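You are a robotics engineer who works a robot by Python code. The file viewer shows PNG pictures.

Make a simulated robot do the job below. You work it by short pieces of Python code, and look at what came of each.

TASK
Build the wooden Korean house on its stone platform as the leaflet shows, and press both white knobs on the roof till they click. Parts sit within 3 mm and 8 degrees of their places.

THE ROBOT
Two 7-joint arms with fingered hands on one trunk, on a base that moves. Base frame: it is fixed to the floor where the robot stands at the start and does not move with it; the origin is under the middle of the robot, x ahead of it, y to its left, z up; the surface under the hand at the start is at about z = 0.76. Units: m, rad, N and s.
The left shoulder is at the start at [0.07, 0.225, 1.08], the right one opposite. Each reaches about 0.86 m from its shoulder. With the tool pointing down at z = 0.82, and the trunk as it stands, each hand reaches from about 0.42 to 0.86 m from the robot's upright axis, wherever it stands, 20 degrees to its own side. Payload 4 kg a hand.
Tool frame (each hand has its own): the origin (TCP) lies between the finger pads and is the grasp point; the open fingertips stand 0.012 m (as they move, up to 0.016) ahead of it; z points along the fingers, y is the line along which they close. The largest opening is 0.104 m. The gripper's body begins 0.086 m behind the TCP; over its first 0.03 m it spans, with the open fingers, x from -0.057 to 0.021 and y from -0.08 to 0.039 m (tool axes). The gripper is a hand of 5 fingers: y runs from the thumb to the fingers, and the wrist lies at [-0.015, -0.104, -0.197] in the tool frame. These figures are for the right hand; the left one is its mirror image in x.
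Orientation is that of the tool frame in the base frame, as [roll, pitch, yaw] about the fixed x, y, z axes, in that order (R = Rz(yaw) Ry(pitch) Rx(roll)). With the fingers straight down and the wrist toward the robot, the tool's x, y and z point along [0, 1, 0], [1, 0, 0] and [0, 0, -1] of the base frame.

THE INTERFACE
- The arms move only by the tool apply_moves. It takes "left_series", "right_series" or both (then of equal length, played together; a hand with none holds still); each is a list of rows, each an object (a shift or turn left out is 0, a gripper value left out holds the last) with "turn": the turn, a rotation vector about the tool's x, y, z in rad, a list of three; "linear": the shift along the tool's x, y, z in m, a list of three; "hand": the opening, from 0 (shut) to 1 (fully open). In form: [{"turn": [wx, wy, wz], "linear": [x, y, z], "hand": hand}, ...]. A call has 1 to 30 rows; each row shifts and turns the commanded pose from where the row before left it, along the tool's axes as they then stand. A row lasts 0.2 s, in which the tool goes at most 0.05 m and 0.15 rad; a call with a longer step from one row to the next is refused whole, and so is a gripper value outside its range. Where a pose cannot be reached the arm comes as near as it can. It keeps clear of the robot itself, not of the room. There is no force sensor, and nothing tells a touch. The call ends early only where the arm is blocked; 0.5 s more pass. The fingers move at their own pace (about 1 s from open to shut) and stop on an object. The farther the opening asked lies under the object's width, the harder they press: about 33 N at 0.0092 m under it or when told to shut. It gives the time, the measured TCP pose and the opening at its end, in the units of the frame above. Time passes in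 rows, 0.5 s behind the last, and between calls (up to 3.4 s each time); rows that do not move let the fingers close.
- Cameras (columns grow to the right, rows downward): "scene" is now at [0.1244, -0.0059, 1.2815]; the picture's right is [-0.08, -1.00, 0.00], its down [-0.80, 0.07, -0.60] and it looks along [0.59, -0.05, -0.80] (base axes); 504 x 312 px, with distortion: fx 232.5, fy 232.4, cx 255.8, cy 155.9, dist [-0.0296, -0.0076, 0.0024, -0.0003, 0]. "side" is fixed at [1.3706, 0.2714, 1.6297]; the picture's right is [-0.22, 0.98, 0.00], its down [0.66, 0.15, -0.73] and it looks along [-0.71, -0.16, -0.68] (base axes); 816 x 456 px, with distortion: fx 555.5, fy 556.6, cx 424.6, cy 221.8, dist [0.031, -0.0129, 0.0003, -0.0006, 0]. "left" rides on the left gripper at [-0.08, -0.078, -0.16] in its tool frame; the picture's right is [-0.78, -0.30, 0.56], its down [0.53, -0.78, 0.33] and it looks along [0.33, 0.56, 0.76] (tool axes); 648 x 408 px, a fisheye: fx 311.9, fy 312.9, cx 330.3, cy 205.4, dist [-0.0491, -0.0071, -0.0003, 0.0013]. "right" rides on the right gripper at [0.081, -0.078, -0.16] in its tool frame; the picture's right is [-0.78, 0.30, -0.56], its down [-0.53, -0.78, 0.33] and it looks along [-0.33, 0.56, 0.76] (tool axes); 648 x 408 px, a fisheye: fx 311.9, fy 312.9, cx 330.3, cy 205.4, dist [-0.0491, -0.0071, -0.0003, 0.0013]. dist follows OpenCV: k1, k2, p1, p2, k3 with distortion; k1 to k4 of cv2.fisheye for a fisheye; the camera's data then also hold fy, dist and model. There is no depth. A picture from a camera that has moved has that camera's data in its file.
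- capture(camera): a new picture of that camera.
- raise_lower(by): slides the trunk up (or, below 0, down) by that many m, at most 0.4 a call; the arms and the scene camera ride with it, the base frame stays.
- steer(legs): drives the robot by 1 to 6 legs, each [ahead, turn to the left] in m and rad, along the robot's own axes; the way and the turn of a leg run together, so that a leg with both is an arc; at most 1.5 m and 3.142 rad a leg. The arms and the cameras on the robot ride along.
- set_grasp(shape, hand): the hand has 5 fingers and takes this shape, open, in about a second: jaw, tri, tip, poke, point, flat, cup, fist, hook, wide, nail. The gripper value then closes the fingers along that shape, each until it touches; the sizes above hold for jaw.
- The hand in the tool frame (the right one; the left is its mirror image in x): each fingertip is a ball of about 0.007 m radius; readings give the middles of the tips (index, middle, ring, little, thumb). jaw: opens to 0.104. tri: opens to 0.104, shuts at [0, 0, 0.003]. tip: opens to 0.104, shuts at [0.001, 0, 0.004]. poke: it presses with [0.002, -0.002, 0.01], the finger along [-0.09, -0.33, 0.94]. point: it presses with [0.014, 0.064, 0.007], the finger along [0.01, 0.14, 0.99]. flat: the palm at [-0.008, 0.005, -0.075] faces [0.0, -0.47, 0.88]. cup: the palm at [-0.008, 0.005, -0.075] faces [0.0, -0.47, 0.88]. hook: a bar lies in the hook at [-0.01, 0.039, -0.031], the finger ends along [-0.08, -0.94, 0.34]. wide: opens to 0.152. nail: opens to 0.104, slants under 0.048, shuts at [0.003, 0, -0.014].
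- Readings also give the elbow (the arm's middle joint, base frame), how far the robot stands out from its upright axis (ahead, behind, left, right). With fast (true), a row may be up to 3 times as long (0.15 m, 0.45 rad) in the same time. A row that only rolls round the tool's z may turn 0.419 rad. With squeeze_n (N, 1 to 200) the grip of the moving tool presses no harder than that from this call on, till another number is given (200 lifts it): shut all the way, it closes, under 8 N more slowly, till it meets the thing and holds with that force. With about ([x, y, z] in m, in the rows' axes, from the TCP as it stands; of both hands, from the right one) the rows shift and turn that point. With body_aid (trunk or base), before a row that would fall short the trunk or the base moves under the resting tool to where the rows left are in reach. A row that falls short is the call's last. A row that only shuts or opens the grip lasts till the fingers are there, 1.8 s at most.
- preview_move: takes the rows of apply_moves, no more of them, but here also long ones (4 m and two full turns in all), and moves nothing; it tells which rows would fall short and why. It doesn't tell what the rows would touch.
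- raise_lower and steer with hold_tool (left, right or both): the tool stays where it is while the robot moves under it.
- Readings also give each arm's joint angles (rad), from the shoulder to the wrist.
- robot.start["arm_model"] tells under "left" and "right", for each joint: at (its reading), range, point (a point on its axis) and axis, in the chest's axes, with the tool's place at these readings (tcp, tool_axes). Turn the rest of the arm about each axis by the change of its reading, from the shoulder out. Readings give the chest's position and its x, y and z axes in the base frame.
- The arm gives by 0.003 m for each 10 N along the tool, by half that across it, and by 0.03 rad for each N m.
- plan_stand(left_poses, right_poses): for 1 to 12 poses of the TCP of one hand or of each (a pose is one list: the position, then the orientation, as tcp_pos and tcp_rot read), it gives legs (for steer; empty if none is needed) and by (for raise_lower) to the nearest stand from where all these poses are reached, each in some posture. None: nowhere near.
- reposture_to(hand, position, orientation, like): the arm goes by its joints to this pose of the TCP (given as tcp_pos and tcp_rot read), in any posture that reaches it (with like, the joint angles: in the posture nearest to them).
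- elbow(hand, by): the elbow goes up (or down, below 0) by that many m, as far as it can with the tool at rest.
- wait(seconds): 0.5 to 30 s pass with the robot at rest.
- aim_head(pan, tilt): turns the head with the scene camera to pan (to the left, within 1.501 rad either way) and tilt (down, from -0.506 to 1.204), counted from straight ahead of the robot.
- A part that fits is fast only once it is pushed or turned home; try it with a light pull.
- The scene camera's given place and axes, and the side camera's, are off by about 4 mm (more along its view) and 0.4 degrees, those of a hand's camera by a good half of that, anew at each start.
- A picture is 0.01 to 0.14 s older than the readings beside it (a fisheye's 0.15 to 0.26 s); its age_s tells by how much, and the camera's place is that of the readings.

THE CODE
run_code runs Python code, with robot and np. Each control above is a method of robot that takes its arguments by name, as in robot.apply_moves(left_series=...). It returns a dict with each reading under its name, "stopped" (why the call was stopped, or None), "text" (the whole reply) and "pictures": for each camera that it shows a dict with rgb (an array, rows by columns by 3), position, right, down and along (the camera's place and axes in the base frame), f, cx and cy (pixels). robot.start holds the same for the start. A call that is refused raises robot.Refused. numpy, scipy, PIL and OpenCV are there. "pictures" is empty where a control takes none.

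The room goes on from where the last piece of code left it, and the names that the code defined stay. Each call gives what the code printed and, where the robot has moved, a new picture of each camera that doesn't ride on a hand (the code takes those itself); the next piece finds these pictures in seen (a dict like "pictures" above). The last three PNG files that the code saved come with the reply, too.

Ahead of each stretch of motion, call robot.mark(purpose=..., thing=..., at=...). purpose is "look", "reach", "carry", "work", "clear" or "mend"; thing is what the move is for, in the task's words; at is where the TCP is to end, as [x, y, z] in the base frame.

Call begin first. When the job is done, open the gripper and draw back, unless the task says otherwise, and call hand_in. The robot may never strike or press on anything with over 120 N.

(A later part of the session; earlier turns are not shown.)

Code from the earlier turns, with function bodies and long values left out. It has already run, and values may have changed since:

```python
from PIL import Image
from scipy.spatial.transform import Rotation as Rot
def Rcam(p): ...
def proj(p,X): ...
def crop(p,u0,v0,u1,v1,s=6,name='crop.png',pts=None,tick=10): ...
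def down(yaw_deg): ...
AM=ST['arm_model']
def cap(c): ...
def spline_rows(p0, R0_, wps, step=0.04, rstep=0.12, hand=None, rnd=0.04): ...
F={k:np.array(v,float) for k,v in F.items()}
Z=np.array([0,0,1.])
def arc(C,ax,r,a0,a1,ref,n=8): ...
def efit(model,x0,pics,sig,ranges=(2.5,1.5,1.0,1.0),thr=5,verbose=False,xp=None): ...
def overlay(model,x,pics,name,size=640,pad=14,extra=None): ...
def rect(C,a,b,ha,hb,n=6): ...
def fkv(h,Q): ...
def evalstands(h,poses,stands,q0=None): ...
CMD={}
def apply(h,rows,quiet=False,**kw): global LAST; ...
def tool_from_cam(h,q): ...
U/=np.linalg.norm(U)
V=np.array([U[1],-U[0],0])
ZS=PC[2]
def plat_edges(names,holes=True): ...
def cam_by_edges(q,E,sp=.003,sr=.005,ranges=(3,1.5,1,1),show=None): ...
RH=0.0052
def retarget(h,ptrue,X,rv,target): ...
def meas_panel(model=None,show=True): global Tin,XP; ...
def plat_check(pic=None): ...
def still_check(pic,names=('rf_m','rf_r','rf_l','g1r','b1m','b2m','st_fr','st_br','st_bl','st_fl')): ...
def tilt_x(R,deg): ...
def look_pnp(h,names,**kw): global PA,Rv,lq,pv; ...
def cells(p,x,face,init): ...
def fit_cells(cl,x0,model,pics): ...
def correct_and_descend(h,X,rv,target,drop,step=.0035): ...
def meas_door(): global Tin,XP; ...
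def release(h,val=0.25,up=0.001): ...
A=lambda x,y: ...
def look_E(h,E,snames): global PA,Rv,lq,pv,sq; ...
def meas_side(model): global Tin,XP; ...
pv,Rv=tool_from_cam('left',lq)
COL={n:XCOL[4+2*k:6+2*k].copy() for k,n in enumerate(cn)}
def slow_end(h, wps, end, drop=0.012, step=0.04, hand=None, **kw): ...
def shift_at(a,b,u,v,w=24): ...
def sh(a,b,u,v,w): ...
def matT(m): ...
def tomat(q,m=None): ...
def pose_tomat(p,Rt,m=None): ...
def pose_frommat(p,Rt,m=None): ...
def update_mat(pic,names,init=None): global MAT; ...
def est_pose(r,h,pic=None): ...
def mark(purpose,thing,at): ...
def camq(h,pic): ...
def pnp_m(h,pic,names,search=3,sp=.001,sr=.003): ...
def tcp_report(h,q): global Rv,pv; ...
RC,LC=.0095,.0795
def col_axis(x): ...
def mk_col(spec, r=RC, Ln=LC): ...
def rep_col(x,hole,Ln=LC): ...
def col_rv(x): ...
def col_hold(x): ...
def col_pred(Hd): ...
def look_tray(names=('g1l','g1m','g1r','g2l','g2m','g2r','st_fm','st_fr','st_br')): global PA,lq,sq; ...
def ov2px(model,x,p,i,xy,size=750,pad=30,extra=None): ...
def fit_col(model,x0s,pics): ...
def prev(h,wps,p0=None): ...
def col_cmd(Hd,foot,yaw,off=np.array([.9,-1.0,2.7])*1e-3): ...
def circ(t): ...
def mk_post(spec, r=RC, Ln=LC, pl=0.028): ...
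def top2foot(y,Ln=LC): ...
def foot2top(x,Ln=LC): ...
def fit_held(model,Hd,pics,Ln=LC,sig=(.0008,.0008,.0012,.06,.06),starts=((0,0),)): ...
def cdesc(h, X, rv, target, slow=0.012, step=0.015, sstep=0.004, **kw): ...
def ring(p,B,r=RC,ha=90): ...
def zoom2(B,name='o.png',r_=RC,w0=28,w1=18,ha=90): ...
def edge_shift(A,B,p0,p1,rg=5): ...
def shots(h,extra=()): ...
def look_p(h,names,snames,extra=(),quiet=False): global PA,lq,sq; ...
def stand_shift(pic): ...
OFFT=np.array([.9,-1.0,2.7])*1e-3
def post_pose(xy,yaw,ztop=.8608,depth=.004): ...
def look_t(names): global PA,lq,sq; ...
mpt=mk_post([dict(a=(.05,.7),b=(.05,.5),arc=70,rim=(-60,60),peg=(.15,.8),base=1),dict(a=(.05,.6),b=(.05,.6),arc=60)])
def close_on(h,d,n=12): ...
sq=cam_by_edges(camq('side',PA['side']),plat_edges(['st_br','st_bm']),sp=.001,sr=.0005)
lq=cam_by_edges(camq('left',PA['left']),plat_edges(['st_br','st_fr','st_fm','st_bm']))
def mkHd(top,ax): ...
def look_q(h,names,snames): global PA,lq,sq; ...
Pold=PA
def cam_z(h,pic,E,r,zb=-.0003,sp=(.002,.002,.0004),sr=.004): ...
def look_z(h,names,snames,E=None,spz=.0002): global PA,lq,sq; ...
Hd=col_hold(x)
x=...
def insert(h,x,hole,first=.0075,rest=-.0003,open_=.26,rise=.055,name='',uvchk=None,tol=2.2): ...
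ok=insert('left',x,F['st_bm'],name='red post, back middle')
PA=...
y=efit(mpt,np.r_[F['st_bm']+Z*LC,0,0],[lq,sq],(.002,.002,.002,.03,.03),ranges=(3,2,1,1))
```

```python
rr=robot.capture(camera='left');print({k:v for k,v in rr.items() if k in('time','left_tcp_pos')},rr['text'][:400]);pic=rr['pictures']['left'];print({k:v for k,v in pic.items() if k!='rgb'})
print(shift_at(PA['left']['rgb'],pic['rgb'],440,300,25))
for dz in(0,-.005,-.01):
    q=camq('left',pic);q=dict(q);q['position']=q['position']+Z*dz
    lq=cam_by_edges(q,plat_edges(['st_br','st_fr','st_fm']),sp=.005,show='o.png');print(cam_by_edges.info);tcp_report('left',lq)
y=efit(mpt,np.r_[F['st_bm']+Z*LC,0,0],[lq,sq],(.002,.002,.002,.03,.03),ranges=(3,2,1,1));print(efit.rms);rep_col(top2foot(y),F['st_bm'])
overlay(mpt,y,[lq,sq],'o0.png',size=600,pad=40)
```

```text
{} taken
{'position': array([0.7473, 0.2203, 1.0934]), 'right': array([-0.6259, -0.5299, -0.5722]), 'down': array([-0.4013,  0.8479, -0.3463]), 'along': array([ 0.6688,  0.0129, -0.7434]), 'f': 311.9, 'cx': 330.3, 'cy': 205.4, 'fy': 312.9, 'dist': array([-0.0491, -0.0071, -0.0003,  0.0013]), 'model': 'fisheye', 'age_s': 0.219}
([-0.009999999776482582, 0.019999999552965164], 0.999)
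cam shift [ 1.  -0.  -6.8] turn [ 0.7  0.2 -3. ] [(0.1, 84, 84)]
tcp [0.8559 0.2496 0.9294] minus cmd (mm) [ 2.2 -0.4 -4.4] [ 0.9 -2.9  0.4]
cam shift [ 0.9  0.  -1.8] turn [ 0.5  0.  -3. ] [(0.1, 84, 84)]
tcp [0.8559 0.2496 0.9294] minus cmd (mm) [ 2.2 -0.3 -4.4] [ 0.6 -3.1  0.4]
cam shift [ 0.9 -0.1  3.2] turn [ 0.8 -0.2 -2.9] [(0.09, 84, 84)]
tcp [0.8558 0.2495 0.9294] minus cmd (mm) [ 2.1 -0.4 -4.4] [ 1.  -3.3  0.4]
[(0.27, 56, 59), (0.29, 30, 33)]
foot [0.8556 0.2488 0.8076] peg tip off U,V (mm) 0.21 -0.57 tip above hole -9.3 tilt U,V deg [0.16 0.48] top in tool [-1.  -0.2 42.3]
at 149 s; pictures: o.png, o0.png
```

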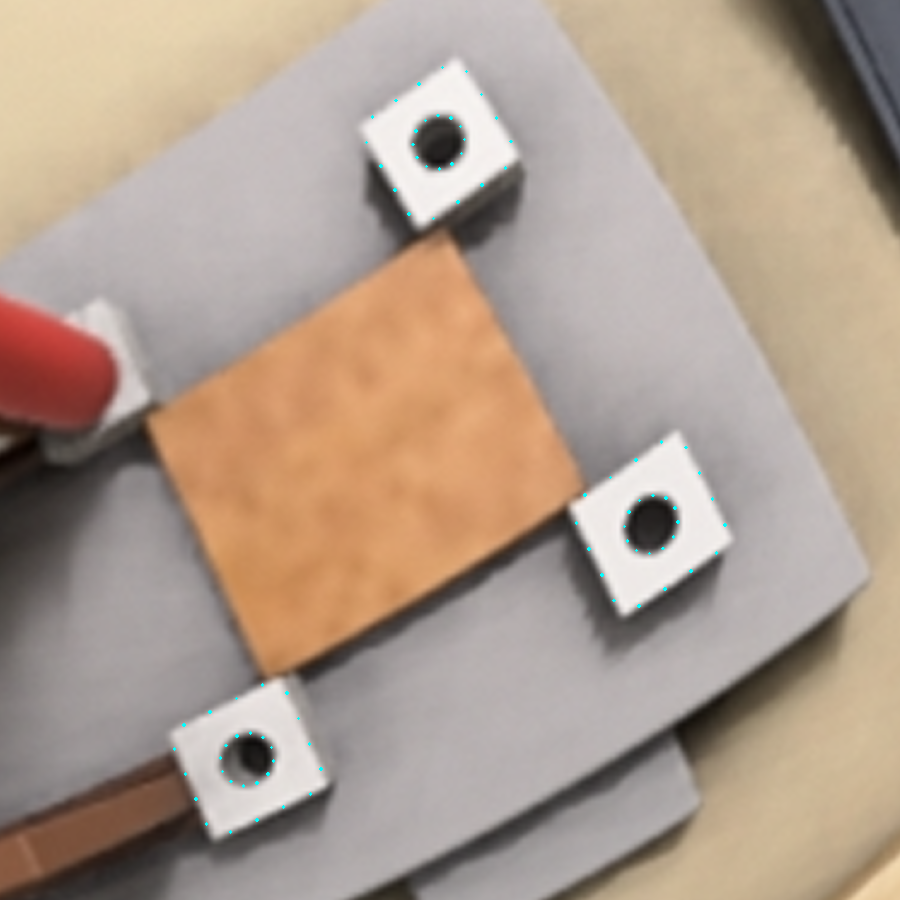

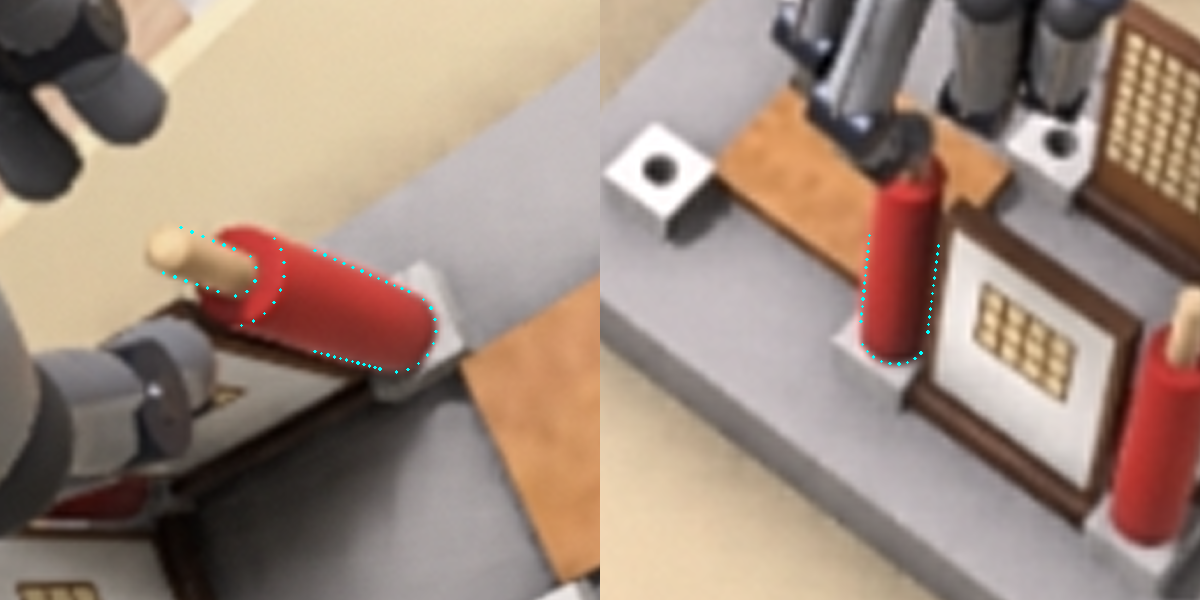

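```python
STILL=[{'linear':[0.,0.,0.]}]
def slow_end(h,wps,end,drop=.012,step=.04,hand=None,sstep=.005,hand_from=0,**kw):
    rows=spline_rows(*CMD[h],wps+[(end[0]+Z*drop,end[1])],step=step,rnd=.02)+spline_rows(end[0]+Z*drop,end[1],[end],step=sstep,rnd=0)+[dict(STILL[0])]
    if hand is not None:
        for w in rows[hand_from:]: w['hand']=float(hand)
    t=robot.preview_move(**{h+'_series':rows[:30]})['text'];assert 'every row is in reach' in t,t
    return apply(h,rows,**kw)
def cdesc(h,X,rv,target,slow=.012,step=.015,sstep=.004,**kw):
    p0,Rc=CMD[h];p2,R2=retarget(h,pv,X,rv,target);drop=p0[2]-p2[2]
    if drop>slow+.01:
        p1=p2+Z*max(slow,drop-.012)
        rows=spline_rows(p0,Rc,[(p1,R2)],step=.012,rstep=.05,rnd=0)
        if drop-.012>slow+.002: rows+=spline_rows(p1,R2,[(p2+Z*slow,R2)],step=step,rnd=0);p1=p2+Z*slow
        rows+=spline_rows(p1,R2,[(p2,R2)],step=sstep,rnd=0)
    else:
        p1=p2+Z*drop*.75
        rows=spline_rows(p0,Rc,[(p1,R2)],step=.005,rstep=.03,rnd=0)+spline_rows(p1,R2,[(p2,R2)],step=sstep,rnd=0)
    return apply(h,rows+STILL,**kw)
def shots(h,extra=()): return {c:cap(c) for c in ['side',h]+list(extra)}
OFFT=np.array([1.1,-1.7,2.7])*1e-3
def post_pose(xy,yaw,ztop=.8608,depth=.004):
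    R=down(yaw);return np.r_[xy[:2],ztop-depth]-R@np.array([-.0006,.0012,0])-OFFT,R
def reach_post(key,yaw,name,via=None,depth=.004):
    global y,topT
    xy=COL[key];pg,Rg=post_pose(xy,yaw,depth=depth);mark('reach',name,pg)
    slow_end('left',(via or [])+[(np.r_[pg[:2],.935]+[.04,0,0],Rg),(np.r_[pg[:2],.905],Rg)],(pg,Rg),drop=.015,hand=.36)
    look_t(['g1l','g1m','g1r','g2l','g2m','g2r','st_fm','st_fr','st_br'])
    y=efit(mpt,np.r_[xy[:2],.8608,0,0],[lq,sq],(.002,.002,.001,.01,.01),ranges=(3,2,1,1));print(efit.rms,y.round(4));topT=Rv.T@(y[:3]-pv);print('top in tool',(topT*1000).round(1))
    overlay(mpt,y,[lq,sq],'o.png',size=600,pad=45)
reach_post('c_far_r',10,'red post, back right')
```

```text
t 152.7 cmd [0.4907 0.2405 0.8541] dev(mm) [ 1.7 -0.5  3.5] rot(mrad) [-3. -1.  0.] open 0.0352 stopped None q [-0.85, 0.08, 0.64, 2.33, 0.3, -1.0, 0.37]
left pnp n 7 med 0.19 shift [-0.2 -0.4  0.1] [1.3 2.1 0.7] bad ['g2r']
tcp [0.4923 0.2395 0.858 ] minus cmd (mm) [ 1.6 -1.   3.9] [-6.6  1.5 -1.6]
[(0.2, 54, 59), (0.1, 33, 33)] [0.4933 0.239  0.8608 0.0056 0.0086]
top in tool [-0.7  0.9 -2.8]
at 153 s; pictures: scene, side, o.png
```

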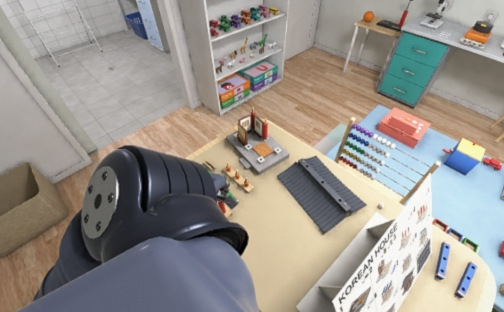

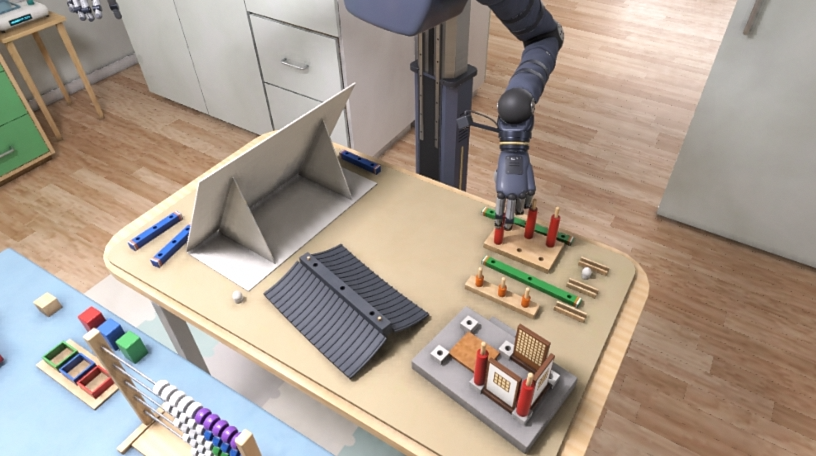

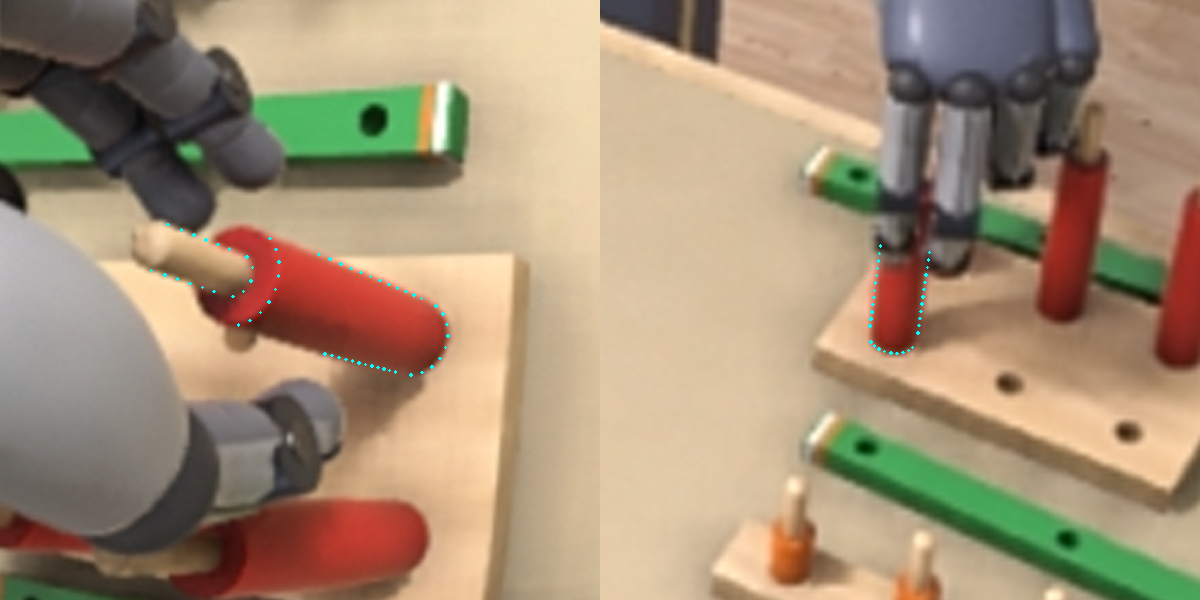

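```python
def take_post(topT,want=-.0043):
    global Hd
    d=np.array([topT[0]+.0006,0,topT[2]-want]);d[np.abs(d)<.0006]=0
    r=close_on('left',d);c,rad=circ(r['left_fingertips']);assert .013<rad<.017
    Hd=mkHd([c[0],c[1],topT[2]-d[2]],[0,.025,-1])
def carry_post(key,yaw,name,via,names,snames,side=np.zeros(3),hov=.026):
    global x,y,Hd
    p,R=CMD['left'];pe,Re=col_cmd(Hd,F[key]+Z*hov+side,yaw,off=np.array([1.6,-.8,2.7])*1e-3)
    mark('carry',name,col_cmd(Hd,F[key],yaw)[0])
    slow_end('left',[(p+Z*.022,R),(p+np.array([.05,-.005,.08]),R)]+[(pe+v,Re) for v in via],(pe,Re),drop=.012)
    meas_post(key,names,snames,sig=(.0007,.0007,.0006,.05,.05))
def meas_post(key,names,snames,sig=(.0005,.0005,.0004,.02,.02),model=None):
    global x,y,Hd
    model=model or mpt
    look_q('left',names,snames)
    y1=fit_held(model,Hd,[lq],sig=sig,starts=((0,0),(.03,0),(-.03,0)));x1=top2foot(y1);rep_col(x1,F[key])
    y=fit_held(model,col_hold(x1),[lq,sq],sig=(.0005,.0005,.0004,.02,.02));x=top2foot(y);rep_col(x,F[key]);x=(x+x1)/2;Hd=col_hold(x)
    overlay(model,y,[lq,sq],'o.png',size=700,pad=30,extra=np.r_[arc(F[key],Z,RH,0,330,U,12)[:,:3],rect(F[key],U,V,.012,.012,4)[:,:3]])
take_post(topT)
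carry_post('st_br',-15,'red post, back right',[-V*.06-U*.01+Z*.03,Z*.025],['st_br','st_fr','st_fm'],['st_br','st_fm'])
```

```text
t 154.6 cmd [0.4907 0.2405 0.8526] dev(mm) [ 1.5 -0.6  2.9] rot(mrad) [-3. -1.  0.] open 0.0107 stopped None q [-0.85, 0.08, 0.64, 2.33, 0.3, -0.99, 0.37]
  tips [[-0.0085, 0.0137, 0.0042], [0.0089, 0.0109, 0.0036], [0.025, -0.0065, -0.061], [0.0361, -0.0087, -0.0673], [0.0, -0.013, 0.0026]] (array([-0.00158654,  0.00119792]), np.float64(0.01428628615509186))
t 158.0 cmd [0.8138 0.1759 0.9054] dev(mm) [ 0.5 -0.2  2.3] rot(mrad) [ 0.  1. -1.] open 0.0104 stopped None q [0.09, 0.8, 0.19, 1.5, 0.72, -1.08, 0.08]
left cam shift [1.4 0.4 1.9] turn [-0.1 -4.3 -0.6] [(0.1, 77, 84)]
side cam shift [-0.1 -0.3 -0. ] turn [-0.1  0.   0. ] [(0.11, 52, 56)]
tcp [0.8149 0.175  0.91  ] minus cmd (mm) [ 1.1 -0.9  4.6] [ 1.4 -2.6 -1.1]
[(0.21, 56, 59)] sd [0.3 0.2 0.5 2.5 1.6]
foot [0.8153 0.1735 0.8358] peg tip off U,V (mm) -0.11 -0.9 tip above hole 18.8 tilt U,V deg [-0.37  0.72] top in tool [-2.1  1.8 -5.2]
[(0.23, 56, 59), (0.19, 28, 33)] sd [0.2 0.1 0.3 2.2 1.4]
foot [0.8154 0.1735 0.8358] peg tip off U,V (mm) -0.13 -0.81 tip above hole 18.9 tilt U,V deg [-0.36  0.66] top in tool [-2.1  1.8 -5.2]
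at 158 s; pictures: scene, side, o.png
```

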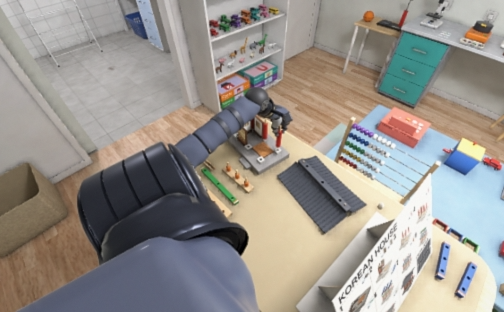

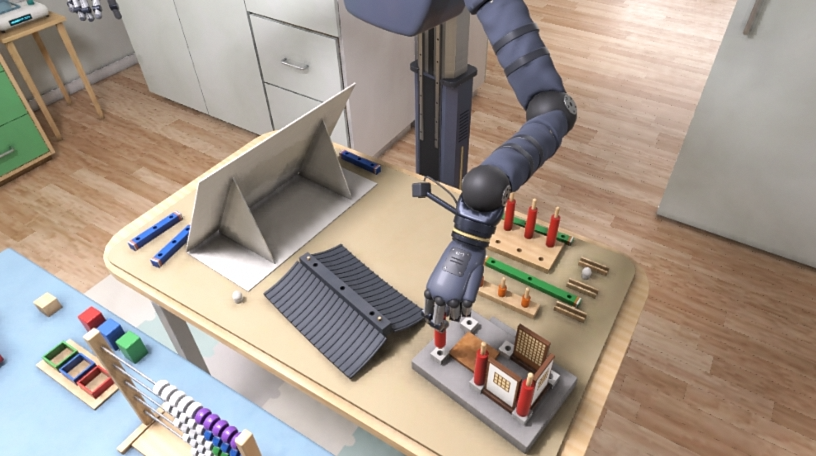

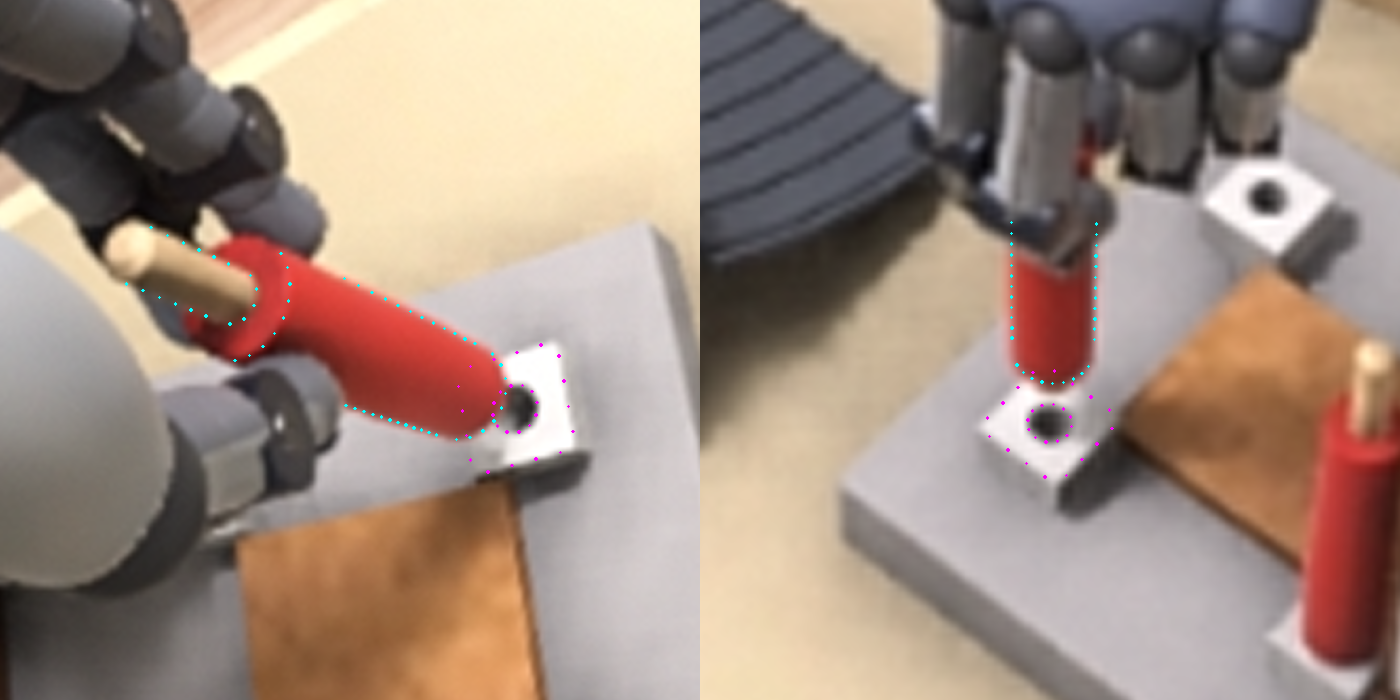

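```python
def off_of(x,hole):
    d=x[:3]-col_axis(x)*.010-hole;return np.hypot(d[0],d[1])
def finish_post(key,name,names,snames,model=None,lim=.0016,**kw):
    cdesc('left',x[:3],col_rv(x),F[key]+Z*.016)
    meas_post(key,names,snames,model=model)
    zr=est_pose(LAST,'left')[0][2]-pv[2];print('reading minus visual z',round(zr*1000,1))
    if off_of(x,F[key])>lim: print('too far off');return False
    xx=x.copy();xx[2]+=.7*zr
    ok=insert('left',xx,F[key],name=name,**kw)
    return ok
def after_post(key,names,snames,mn,model=None):
    global PA
    model=model or mpt
    PA=shots('left');update_mat(PA['side'],mn);stand_shift(PA['side'])
    q=dict(camq('left',PA['left']));q['position']=q['position']-Z*.005
    l_=cam_by_edges(q,plat_edges(names),sp=.005);print(cam_by_edges.info);s_=cam_by_edges(camq('side',PA['side']),plat_edges(snames),sp=.001,sr=.0005)
    y=efit(model,np.r_[F[key]+Z*LC,0,0],[l_,s_],(.002,.002,.002,.03,.03),ranges=(3,2,1,1));print(efit.rms);rep_col(top2foot(y),F[key])
    overlay(model,y,[l_,s_],'o2.png',size=600,pad=40)
ok=finish_post('st_br','red post, back right',['st_br','st_fr','st_fm'],['st_br','st_fm'])
if ok: after_post('st_br',['st_fr','st_fm'],['st_fm'],['st_fm','st_fr','g1l','g1m','g1r','g2l','g2r','rf_l','rf_m','rf_r'])
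```

```text
t 159.2 cmd [0.814  0.1766 0.8925] dev(mm) [ 2.7 -0.6  2.8] rot(mrad) [-3. -0. -2.] open 0.0103 stopped None q [0.08, 0.78, 0.19, 1.46, 0.73, -1.03, 0.06]
left cam shift [ 0.1  0.  -0.3] turn [ 0.6 -1.  -0.1] [(0.12, 73, 84)]
side cam shift [-0.1 -0.3  0. ] turn [-0.1  0.   0. ] [(0.1, 47, 56)]
tcp [0.8165 0.1756 0.8956] minus cmd (mm) [ 2.5 -1.   3.1] [-2.4  0.1 -0.6]
[(0.21, 55, 59)] sd [0.2 0.1 0.3 2.4 1.5]
foot [0.8171 0.1729 0.8217] peg tip off U,V (mm) 0.1 1.04 tip above hole 4.8 tilt U,V deg [0.25 0.1 ] top in tool [-2.2  1.7 -5.5]
[(0.27, 55, 59), (0.11, 30, 33)] sd [0.2 0.1 0.2 2.5 1.6]
foot [0.8168 0.1727 0.8222] peg tip off U,V (mm) -0.27 0.87 tip above hole 5.2 tilt U,V deg [0.32 0.1 ] top in tool [-2.4  1.4 -6. ]
reading minus visual z -0.3
t 160.2 cmd [0.8132 0.1771 0.8852] dev(mm) [ 1.3 -0.8  2.2] rot(mrad) [-3.  1. -2.] open 0.0101 stopped None q [0.08, 0.77, 0.19, 1.46, 0.72, -1.01, 0.05]
extra dz -0.6 part shift px ([0.27000001072883606, 0.03999999910593033], 0.983)
t 161.7 cmd [0.8132 0.1771 0.8774] dev(mm) [1.9 0.3 3.5] rot(mrad) [-4. -0.  0.] open 0.0102 stopped None q [0.08, 0.77, 0.19, 1.44, 0.72, -1.0, 0.04]
t 164.2 cmd [0.8132 0.1771 0.9324] dev(mm) [ 0.1 -0.7  2.7] rot(mrad) [-4. -0.  0.] open 0.0269 stopped None q [0.08, 0.83, 0.22, 1.55, 0.75, -1.12, 0.1]
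mat [5.  0.5 4.2] n 9 off {}
stand moved (mm) [[16.7, 1.5], [22.5, 13.3]]
cam shift [ 0.6  0.8 -0.5] turn [ 0.1 -0.1 -1.3] [(0.1, 56, 56)]
[(0.22, 58, 59), (0.1, 33, 33)]
foot [0.8152 0.1733 0.8077] peg tip off U,V (mm) -0.47 -0.85 tip above hole -9.2 tilt U,V deg [0.49 0.67] top in tool [-2.   0.1  8.5]
at 164 s; pictures: scene, side, o.png, o2.png
```

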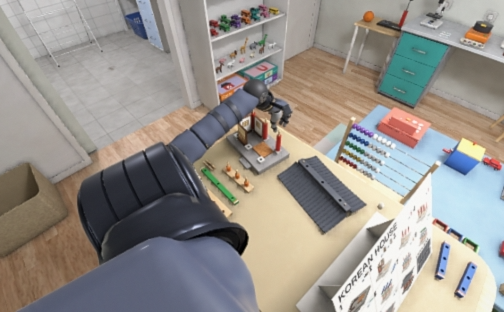

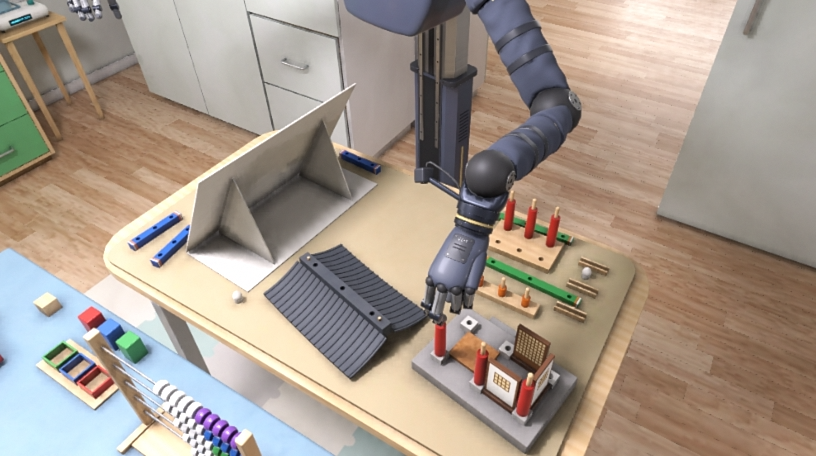

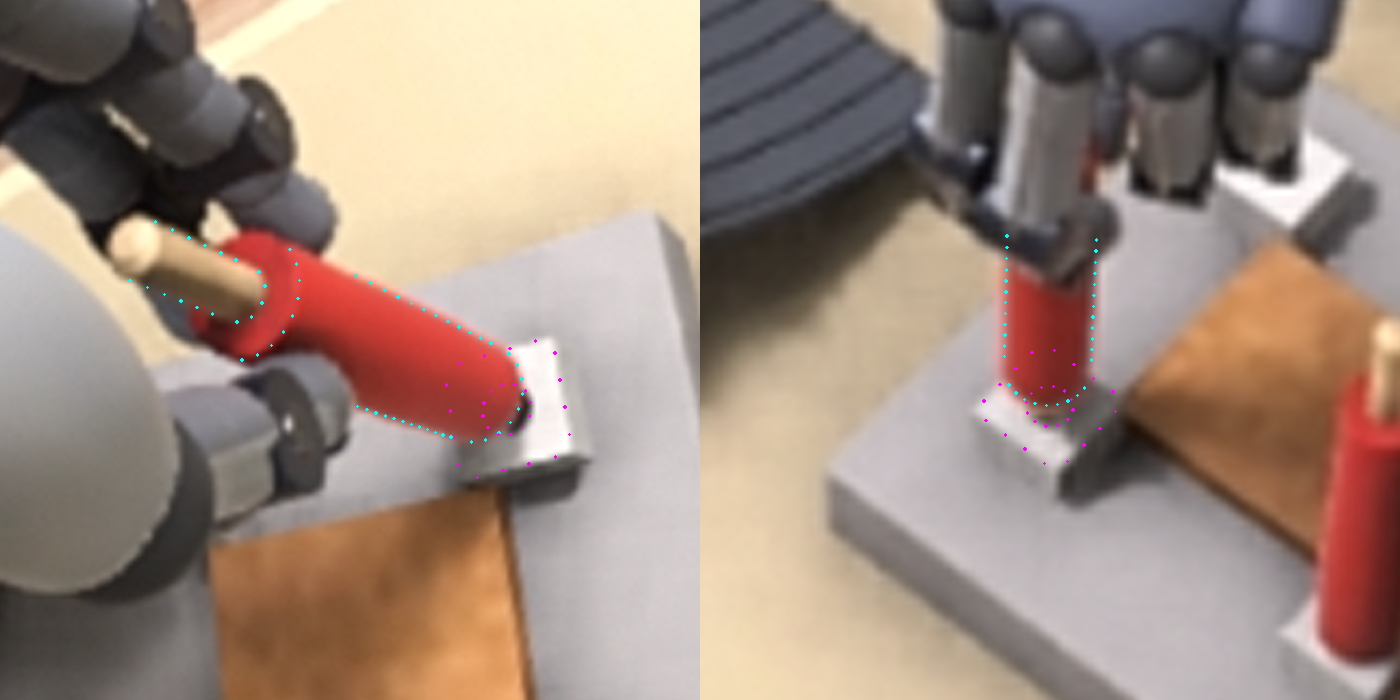

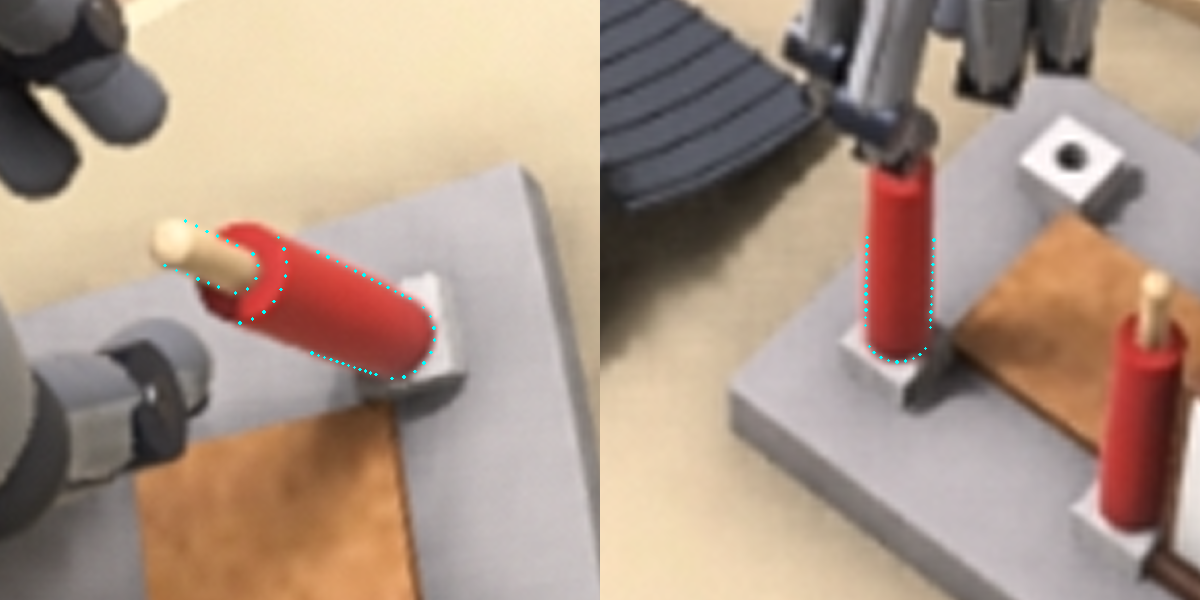

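```python
print(LAST['pictures'].keys());print(LAST['text'])
crop(PA['side'],180,230,330,330,s=8,name='o.png')
stand_shift(Pold['side'])
```

```text
dict_keys([])
time: 164.2
left_tcp_pos: [0.8179, 0.1773, 0.9358]
left_tcp_rot: [3.105, 0.013, 1.313]
left_opening: 0.0269
left_shape: tri
left_fingertips: [[-0.0089, 0.0211, 0.0048], [0.0088, 0.0205, 0.0042], [0.0249, -0.0069, -0.056], [0.036, -0.008, -0.0621], [0.0018, -0.0211, 0.0025]]
left_joint angles: [0.084, 0.829, 0.223, 1.546, 0.749, -1.122, 0.098]
left_elbow: [0.4238, 0.3113, 1.0707]
right_tcp_pos: [0.2816, -0.7294, 1.104]
right_tcp_rot: [2.75, -0.146, 1.944]
right_opening: 0.1034
right_shape: jaw
right_fingertips: [[0.0064, 0.058, 0.0031], [-0.011, 0.059, 0.0048], [-0.0275, 0.0584, 0.0003], [-0.0433, 0.0566, -0.0189], [-0.0006, -0.0591, 0.0025]]
right_joint angles: [0.499, 1.243, -0.195, 1.133, 2.178, -1.452, -1.143]
right_elbow: [-0.0511, -0.5776, 1.2005]
left joints allow a turn about the tool's z of: [1.745, -2.793]
trunk travel left (down, up): [-0.784, 0.156]
robot x, y, heading: [0.0933, -0.0471, -0.521]
stands out: [0.578, 0.27, 0.616, 0.724]
chest position: [0.0953, -0.0425, 1.2878]
chest axes: [[0.8685, -0.4958, 0.0001], [0.4958, 0.8685, 0.0002], [-0.0002, -0.0001, 1.0]]
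head pan, tilt: [0.977, 0.85]
stand moved (mm) [[17.8, 0.1], [14.6, 1.4], [19.4, 11.3]]
at 164 s; pictures: o.png
```

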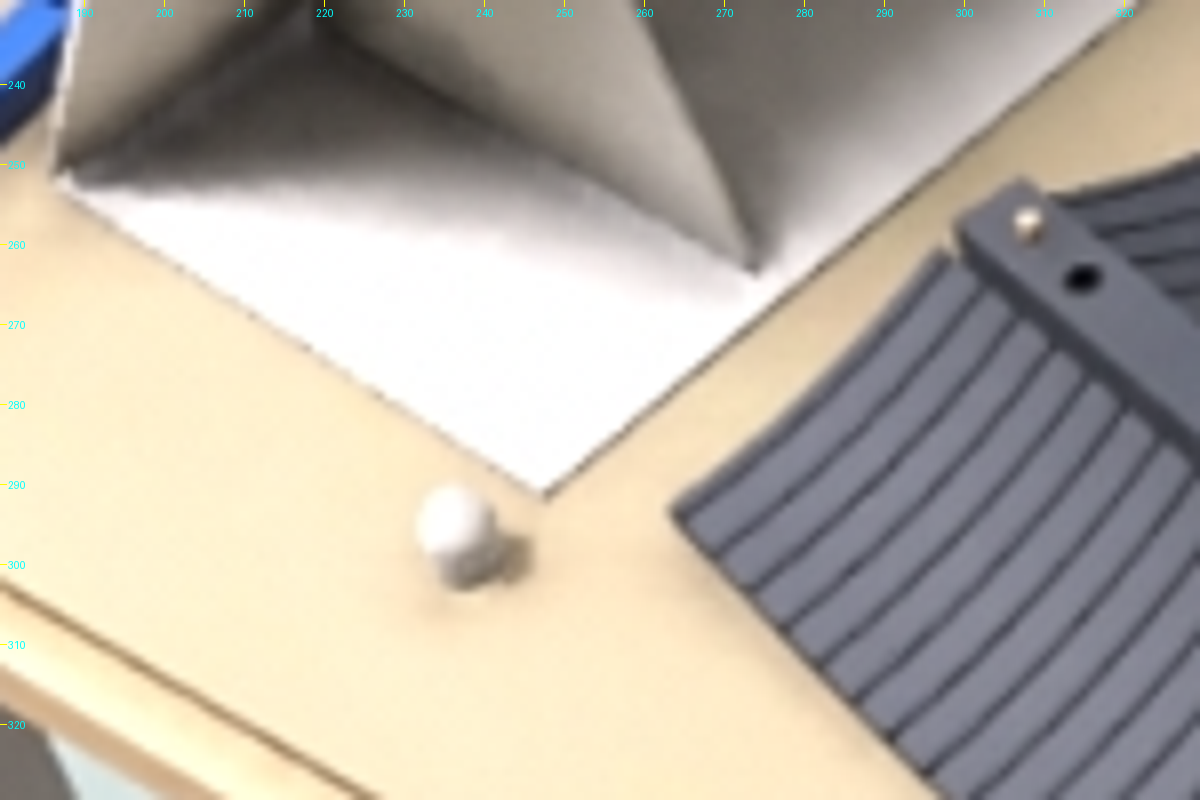

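```python
print(np.array(AM['left']['range']).round(2))
for k in['c_near_l','c_near_m','c_near_r']:
    for yw in(20,0,-20):
        pg,Rg=post_pose(COL[k],yw)
        print(k,yw,prev('left',[(np.r_[pg[:2],.935],Rg),(pg,Rg)])[:200].split('\n')[0])
st0=[(0.0953,-0.0425,-29.75,1.2878)]
q0=LAST['left_joint angles']
for yw in(62,90,107):
    m,Q,P_=evalstands('left',[(F['st_fl']+Z*.075,down(yw)),(F['st_fl']+Z*.17,down(yw))],st0,q0);print(yw,m.round(2),Q[0].round(2))
```

```text
[[-1.15  2.97]
 [-0.4   2.57]
 [-2.57  2.57]
 [ 0.03  2.51]
 [-2.86  2.86]
 [-2.01  2.01]
 [-3.    3.  ]]
c_near_l 20 every row is in reach
c_near_l 0 every row is in reach
c_near_l -20 every row is in reach
c_near_m 20 every row is in reach
c_near_m 0 every row is in reach
c_near_m -20 every row is in reach
c_near_r 20 left hand would fall short: row 4 (row 4: joint 4 at its end (1 is at the shoulder); short by 0.055 m and 0.087 rad; another posture of the arm reaches the last pose; with body_aid the robot looks for
c_near_r 0 left hand would fall short: row 4 (row 4: joint 4 at its end (1 is at the shoulder); short by 0.009 m and 0.0 rad; another posture of the arm reaches the last pose; with body_aid the robot looks for a
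c_near_r -20 every row is in reach
62 [[0.62 0.42]] [[ 0.31  0.62  0.46  1.16 -0.16 -1.39  1.  ]
 [ 0.23  0.99  0.16  1.33  0.28 -1.59  1.23]]
90 [[0.45 0.6 ]] [[ 0.71  0.42  0.85  0.9  -0.89 -1.41  1.2 ]
 [ 0.97  0.31  1.09  1.09 -1.25 -1.4   0.93]]
107 [[0.16 0.42]] [[ 0.88  0.49  0.92  0.61 -1.09 -1.47  1.54]
 [ 1.11  0.36  1.2   0.87 -1.52 -1.46  1.28]]
at 164 s; pictures: scene, side
```

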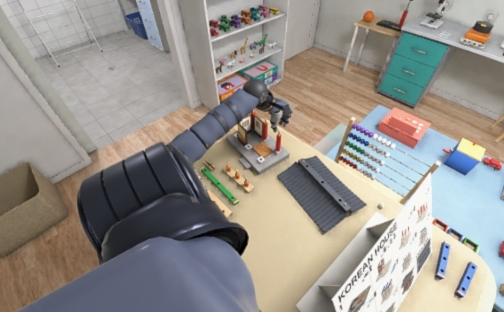

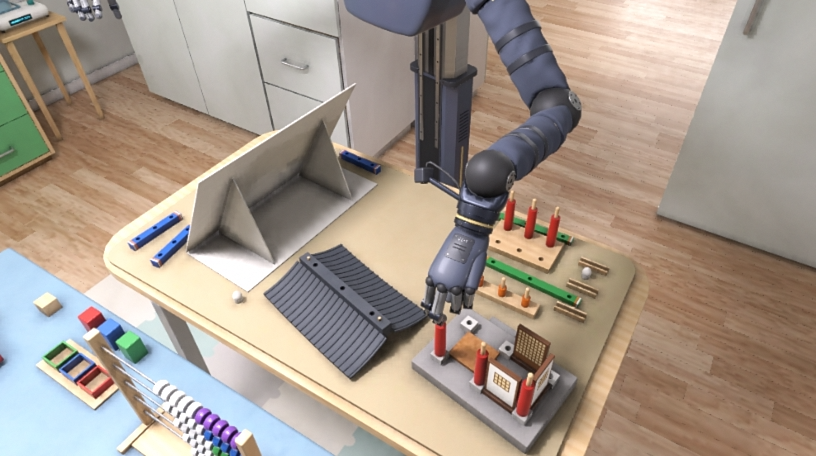

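```python
reach_post('c_near_l',12,'red post, front left')
assert abs(topT[0])<.003 and abs(topT[1]-.001)<.003
take_post(topT,want=-.004)
p,R=CMD['left'];key='st_fl';out=(U-V)/np.sqrt(2)
pe,Re=col_cmd(Hd,F[key]+Z*.045+out*.002,107,off=np.array([1.6,-.8,2.7])*1e-3)
mark('carry','red post, front left',col_cmd(Hd,F[key],107)[0])
Rm=col_cmd(Hd,F[key],95)[1]
slow_end('left',[(p+Z*.022,R),(p+np.array([.05,.005,.08]),R),(pe+out*.03+np.array([-.05,0,.03]),Rm),(pe+out*.02+Z*.026,Re),(pe+Z*.02,Re)],(pe,Re),drop=.012)
PA=shots('left');stand_shift(PA['side'])
Image.fromarray(PA['left']['rgb']).resize((1296,816),Image.BICUBIC).save('l.png')
crop(PA['side'],400,230,640,450,s=4,name='s.png')
```

```text
t 167.6 cmd [0.4753 0.3512 0.8541] dev(mm) [ 1.9 -1.4  2.6] rot(mrad) [-1.  3. -3.] open 0.0375 stopped None q [-0.88, 0.07, 0.95, 2.14, 0.69, -0.92, 0.03]
left pnp n 8 med 0.16 shift [0.1 1.1 0.6] [ 2.4 -0.6  1.5] bad ['g2r']
tcp [0.4767 0.3498 0.8576] minus cmd (mm) [ 1.5 -1.4  3.5] [-2.8  3.2 -3.3]
[(0.2, 55, 59), (0.2, 33, 33)] [0.4777 0.3497 0.8613 0.0036 0.0075]
top in tool [-0.3  0.9 -3.6]
t 169.3 cmd [0.4753 0.3512 0.8541] dev(mm) [ 1.9 -1.5  2.7] rot(mrad) [ 0.  3. -3.] open 0.0094 stopped None q [-0.88, 0.07, 0.95, 2.14, 0.69, -0.92, 0.03]
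  tips [[-0.0089, 0.011, 0.0044], [0.0096, 0.0125, 0.0044], [0.0249, -0.0069, -0.056], [0.036, -0.008, -0.0621], [0.0, -0.0143, 0.0028]] (array([0.00127324, 0.00036332]), np.float64(0.014718490702140945))
t 174.4 cmd [0.8198 0.366  0.9251] dev(mm) [2.8 0.5 1.8] rot(mrad) [-6. -2.  2.] open 0.0089 stopped None q [0.76, 0.68, 0.27, 0.7, -0.4, -1.72, 1.65]
stand moved (mm) [[16.9, 1.4], [23.1, 14.0]]
at 174 s; pictures: scene, side, o.png, l.png, s.png
```

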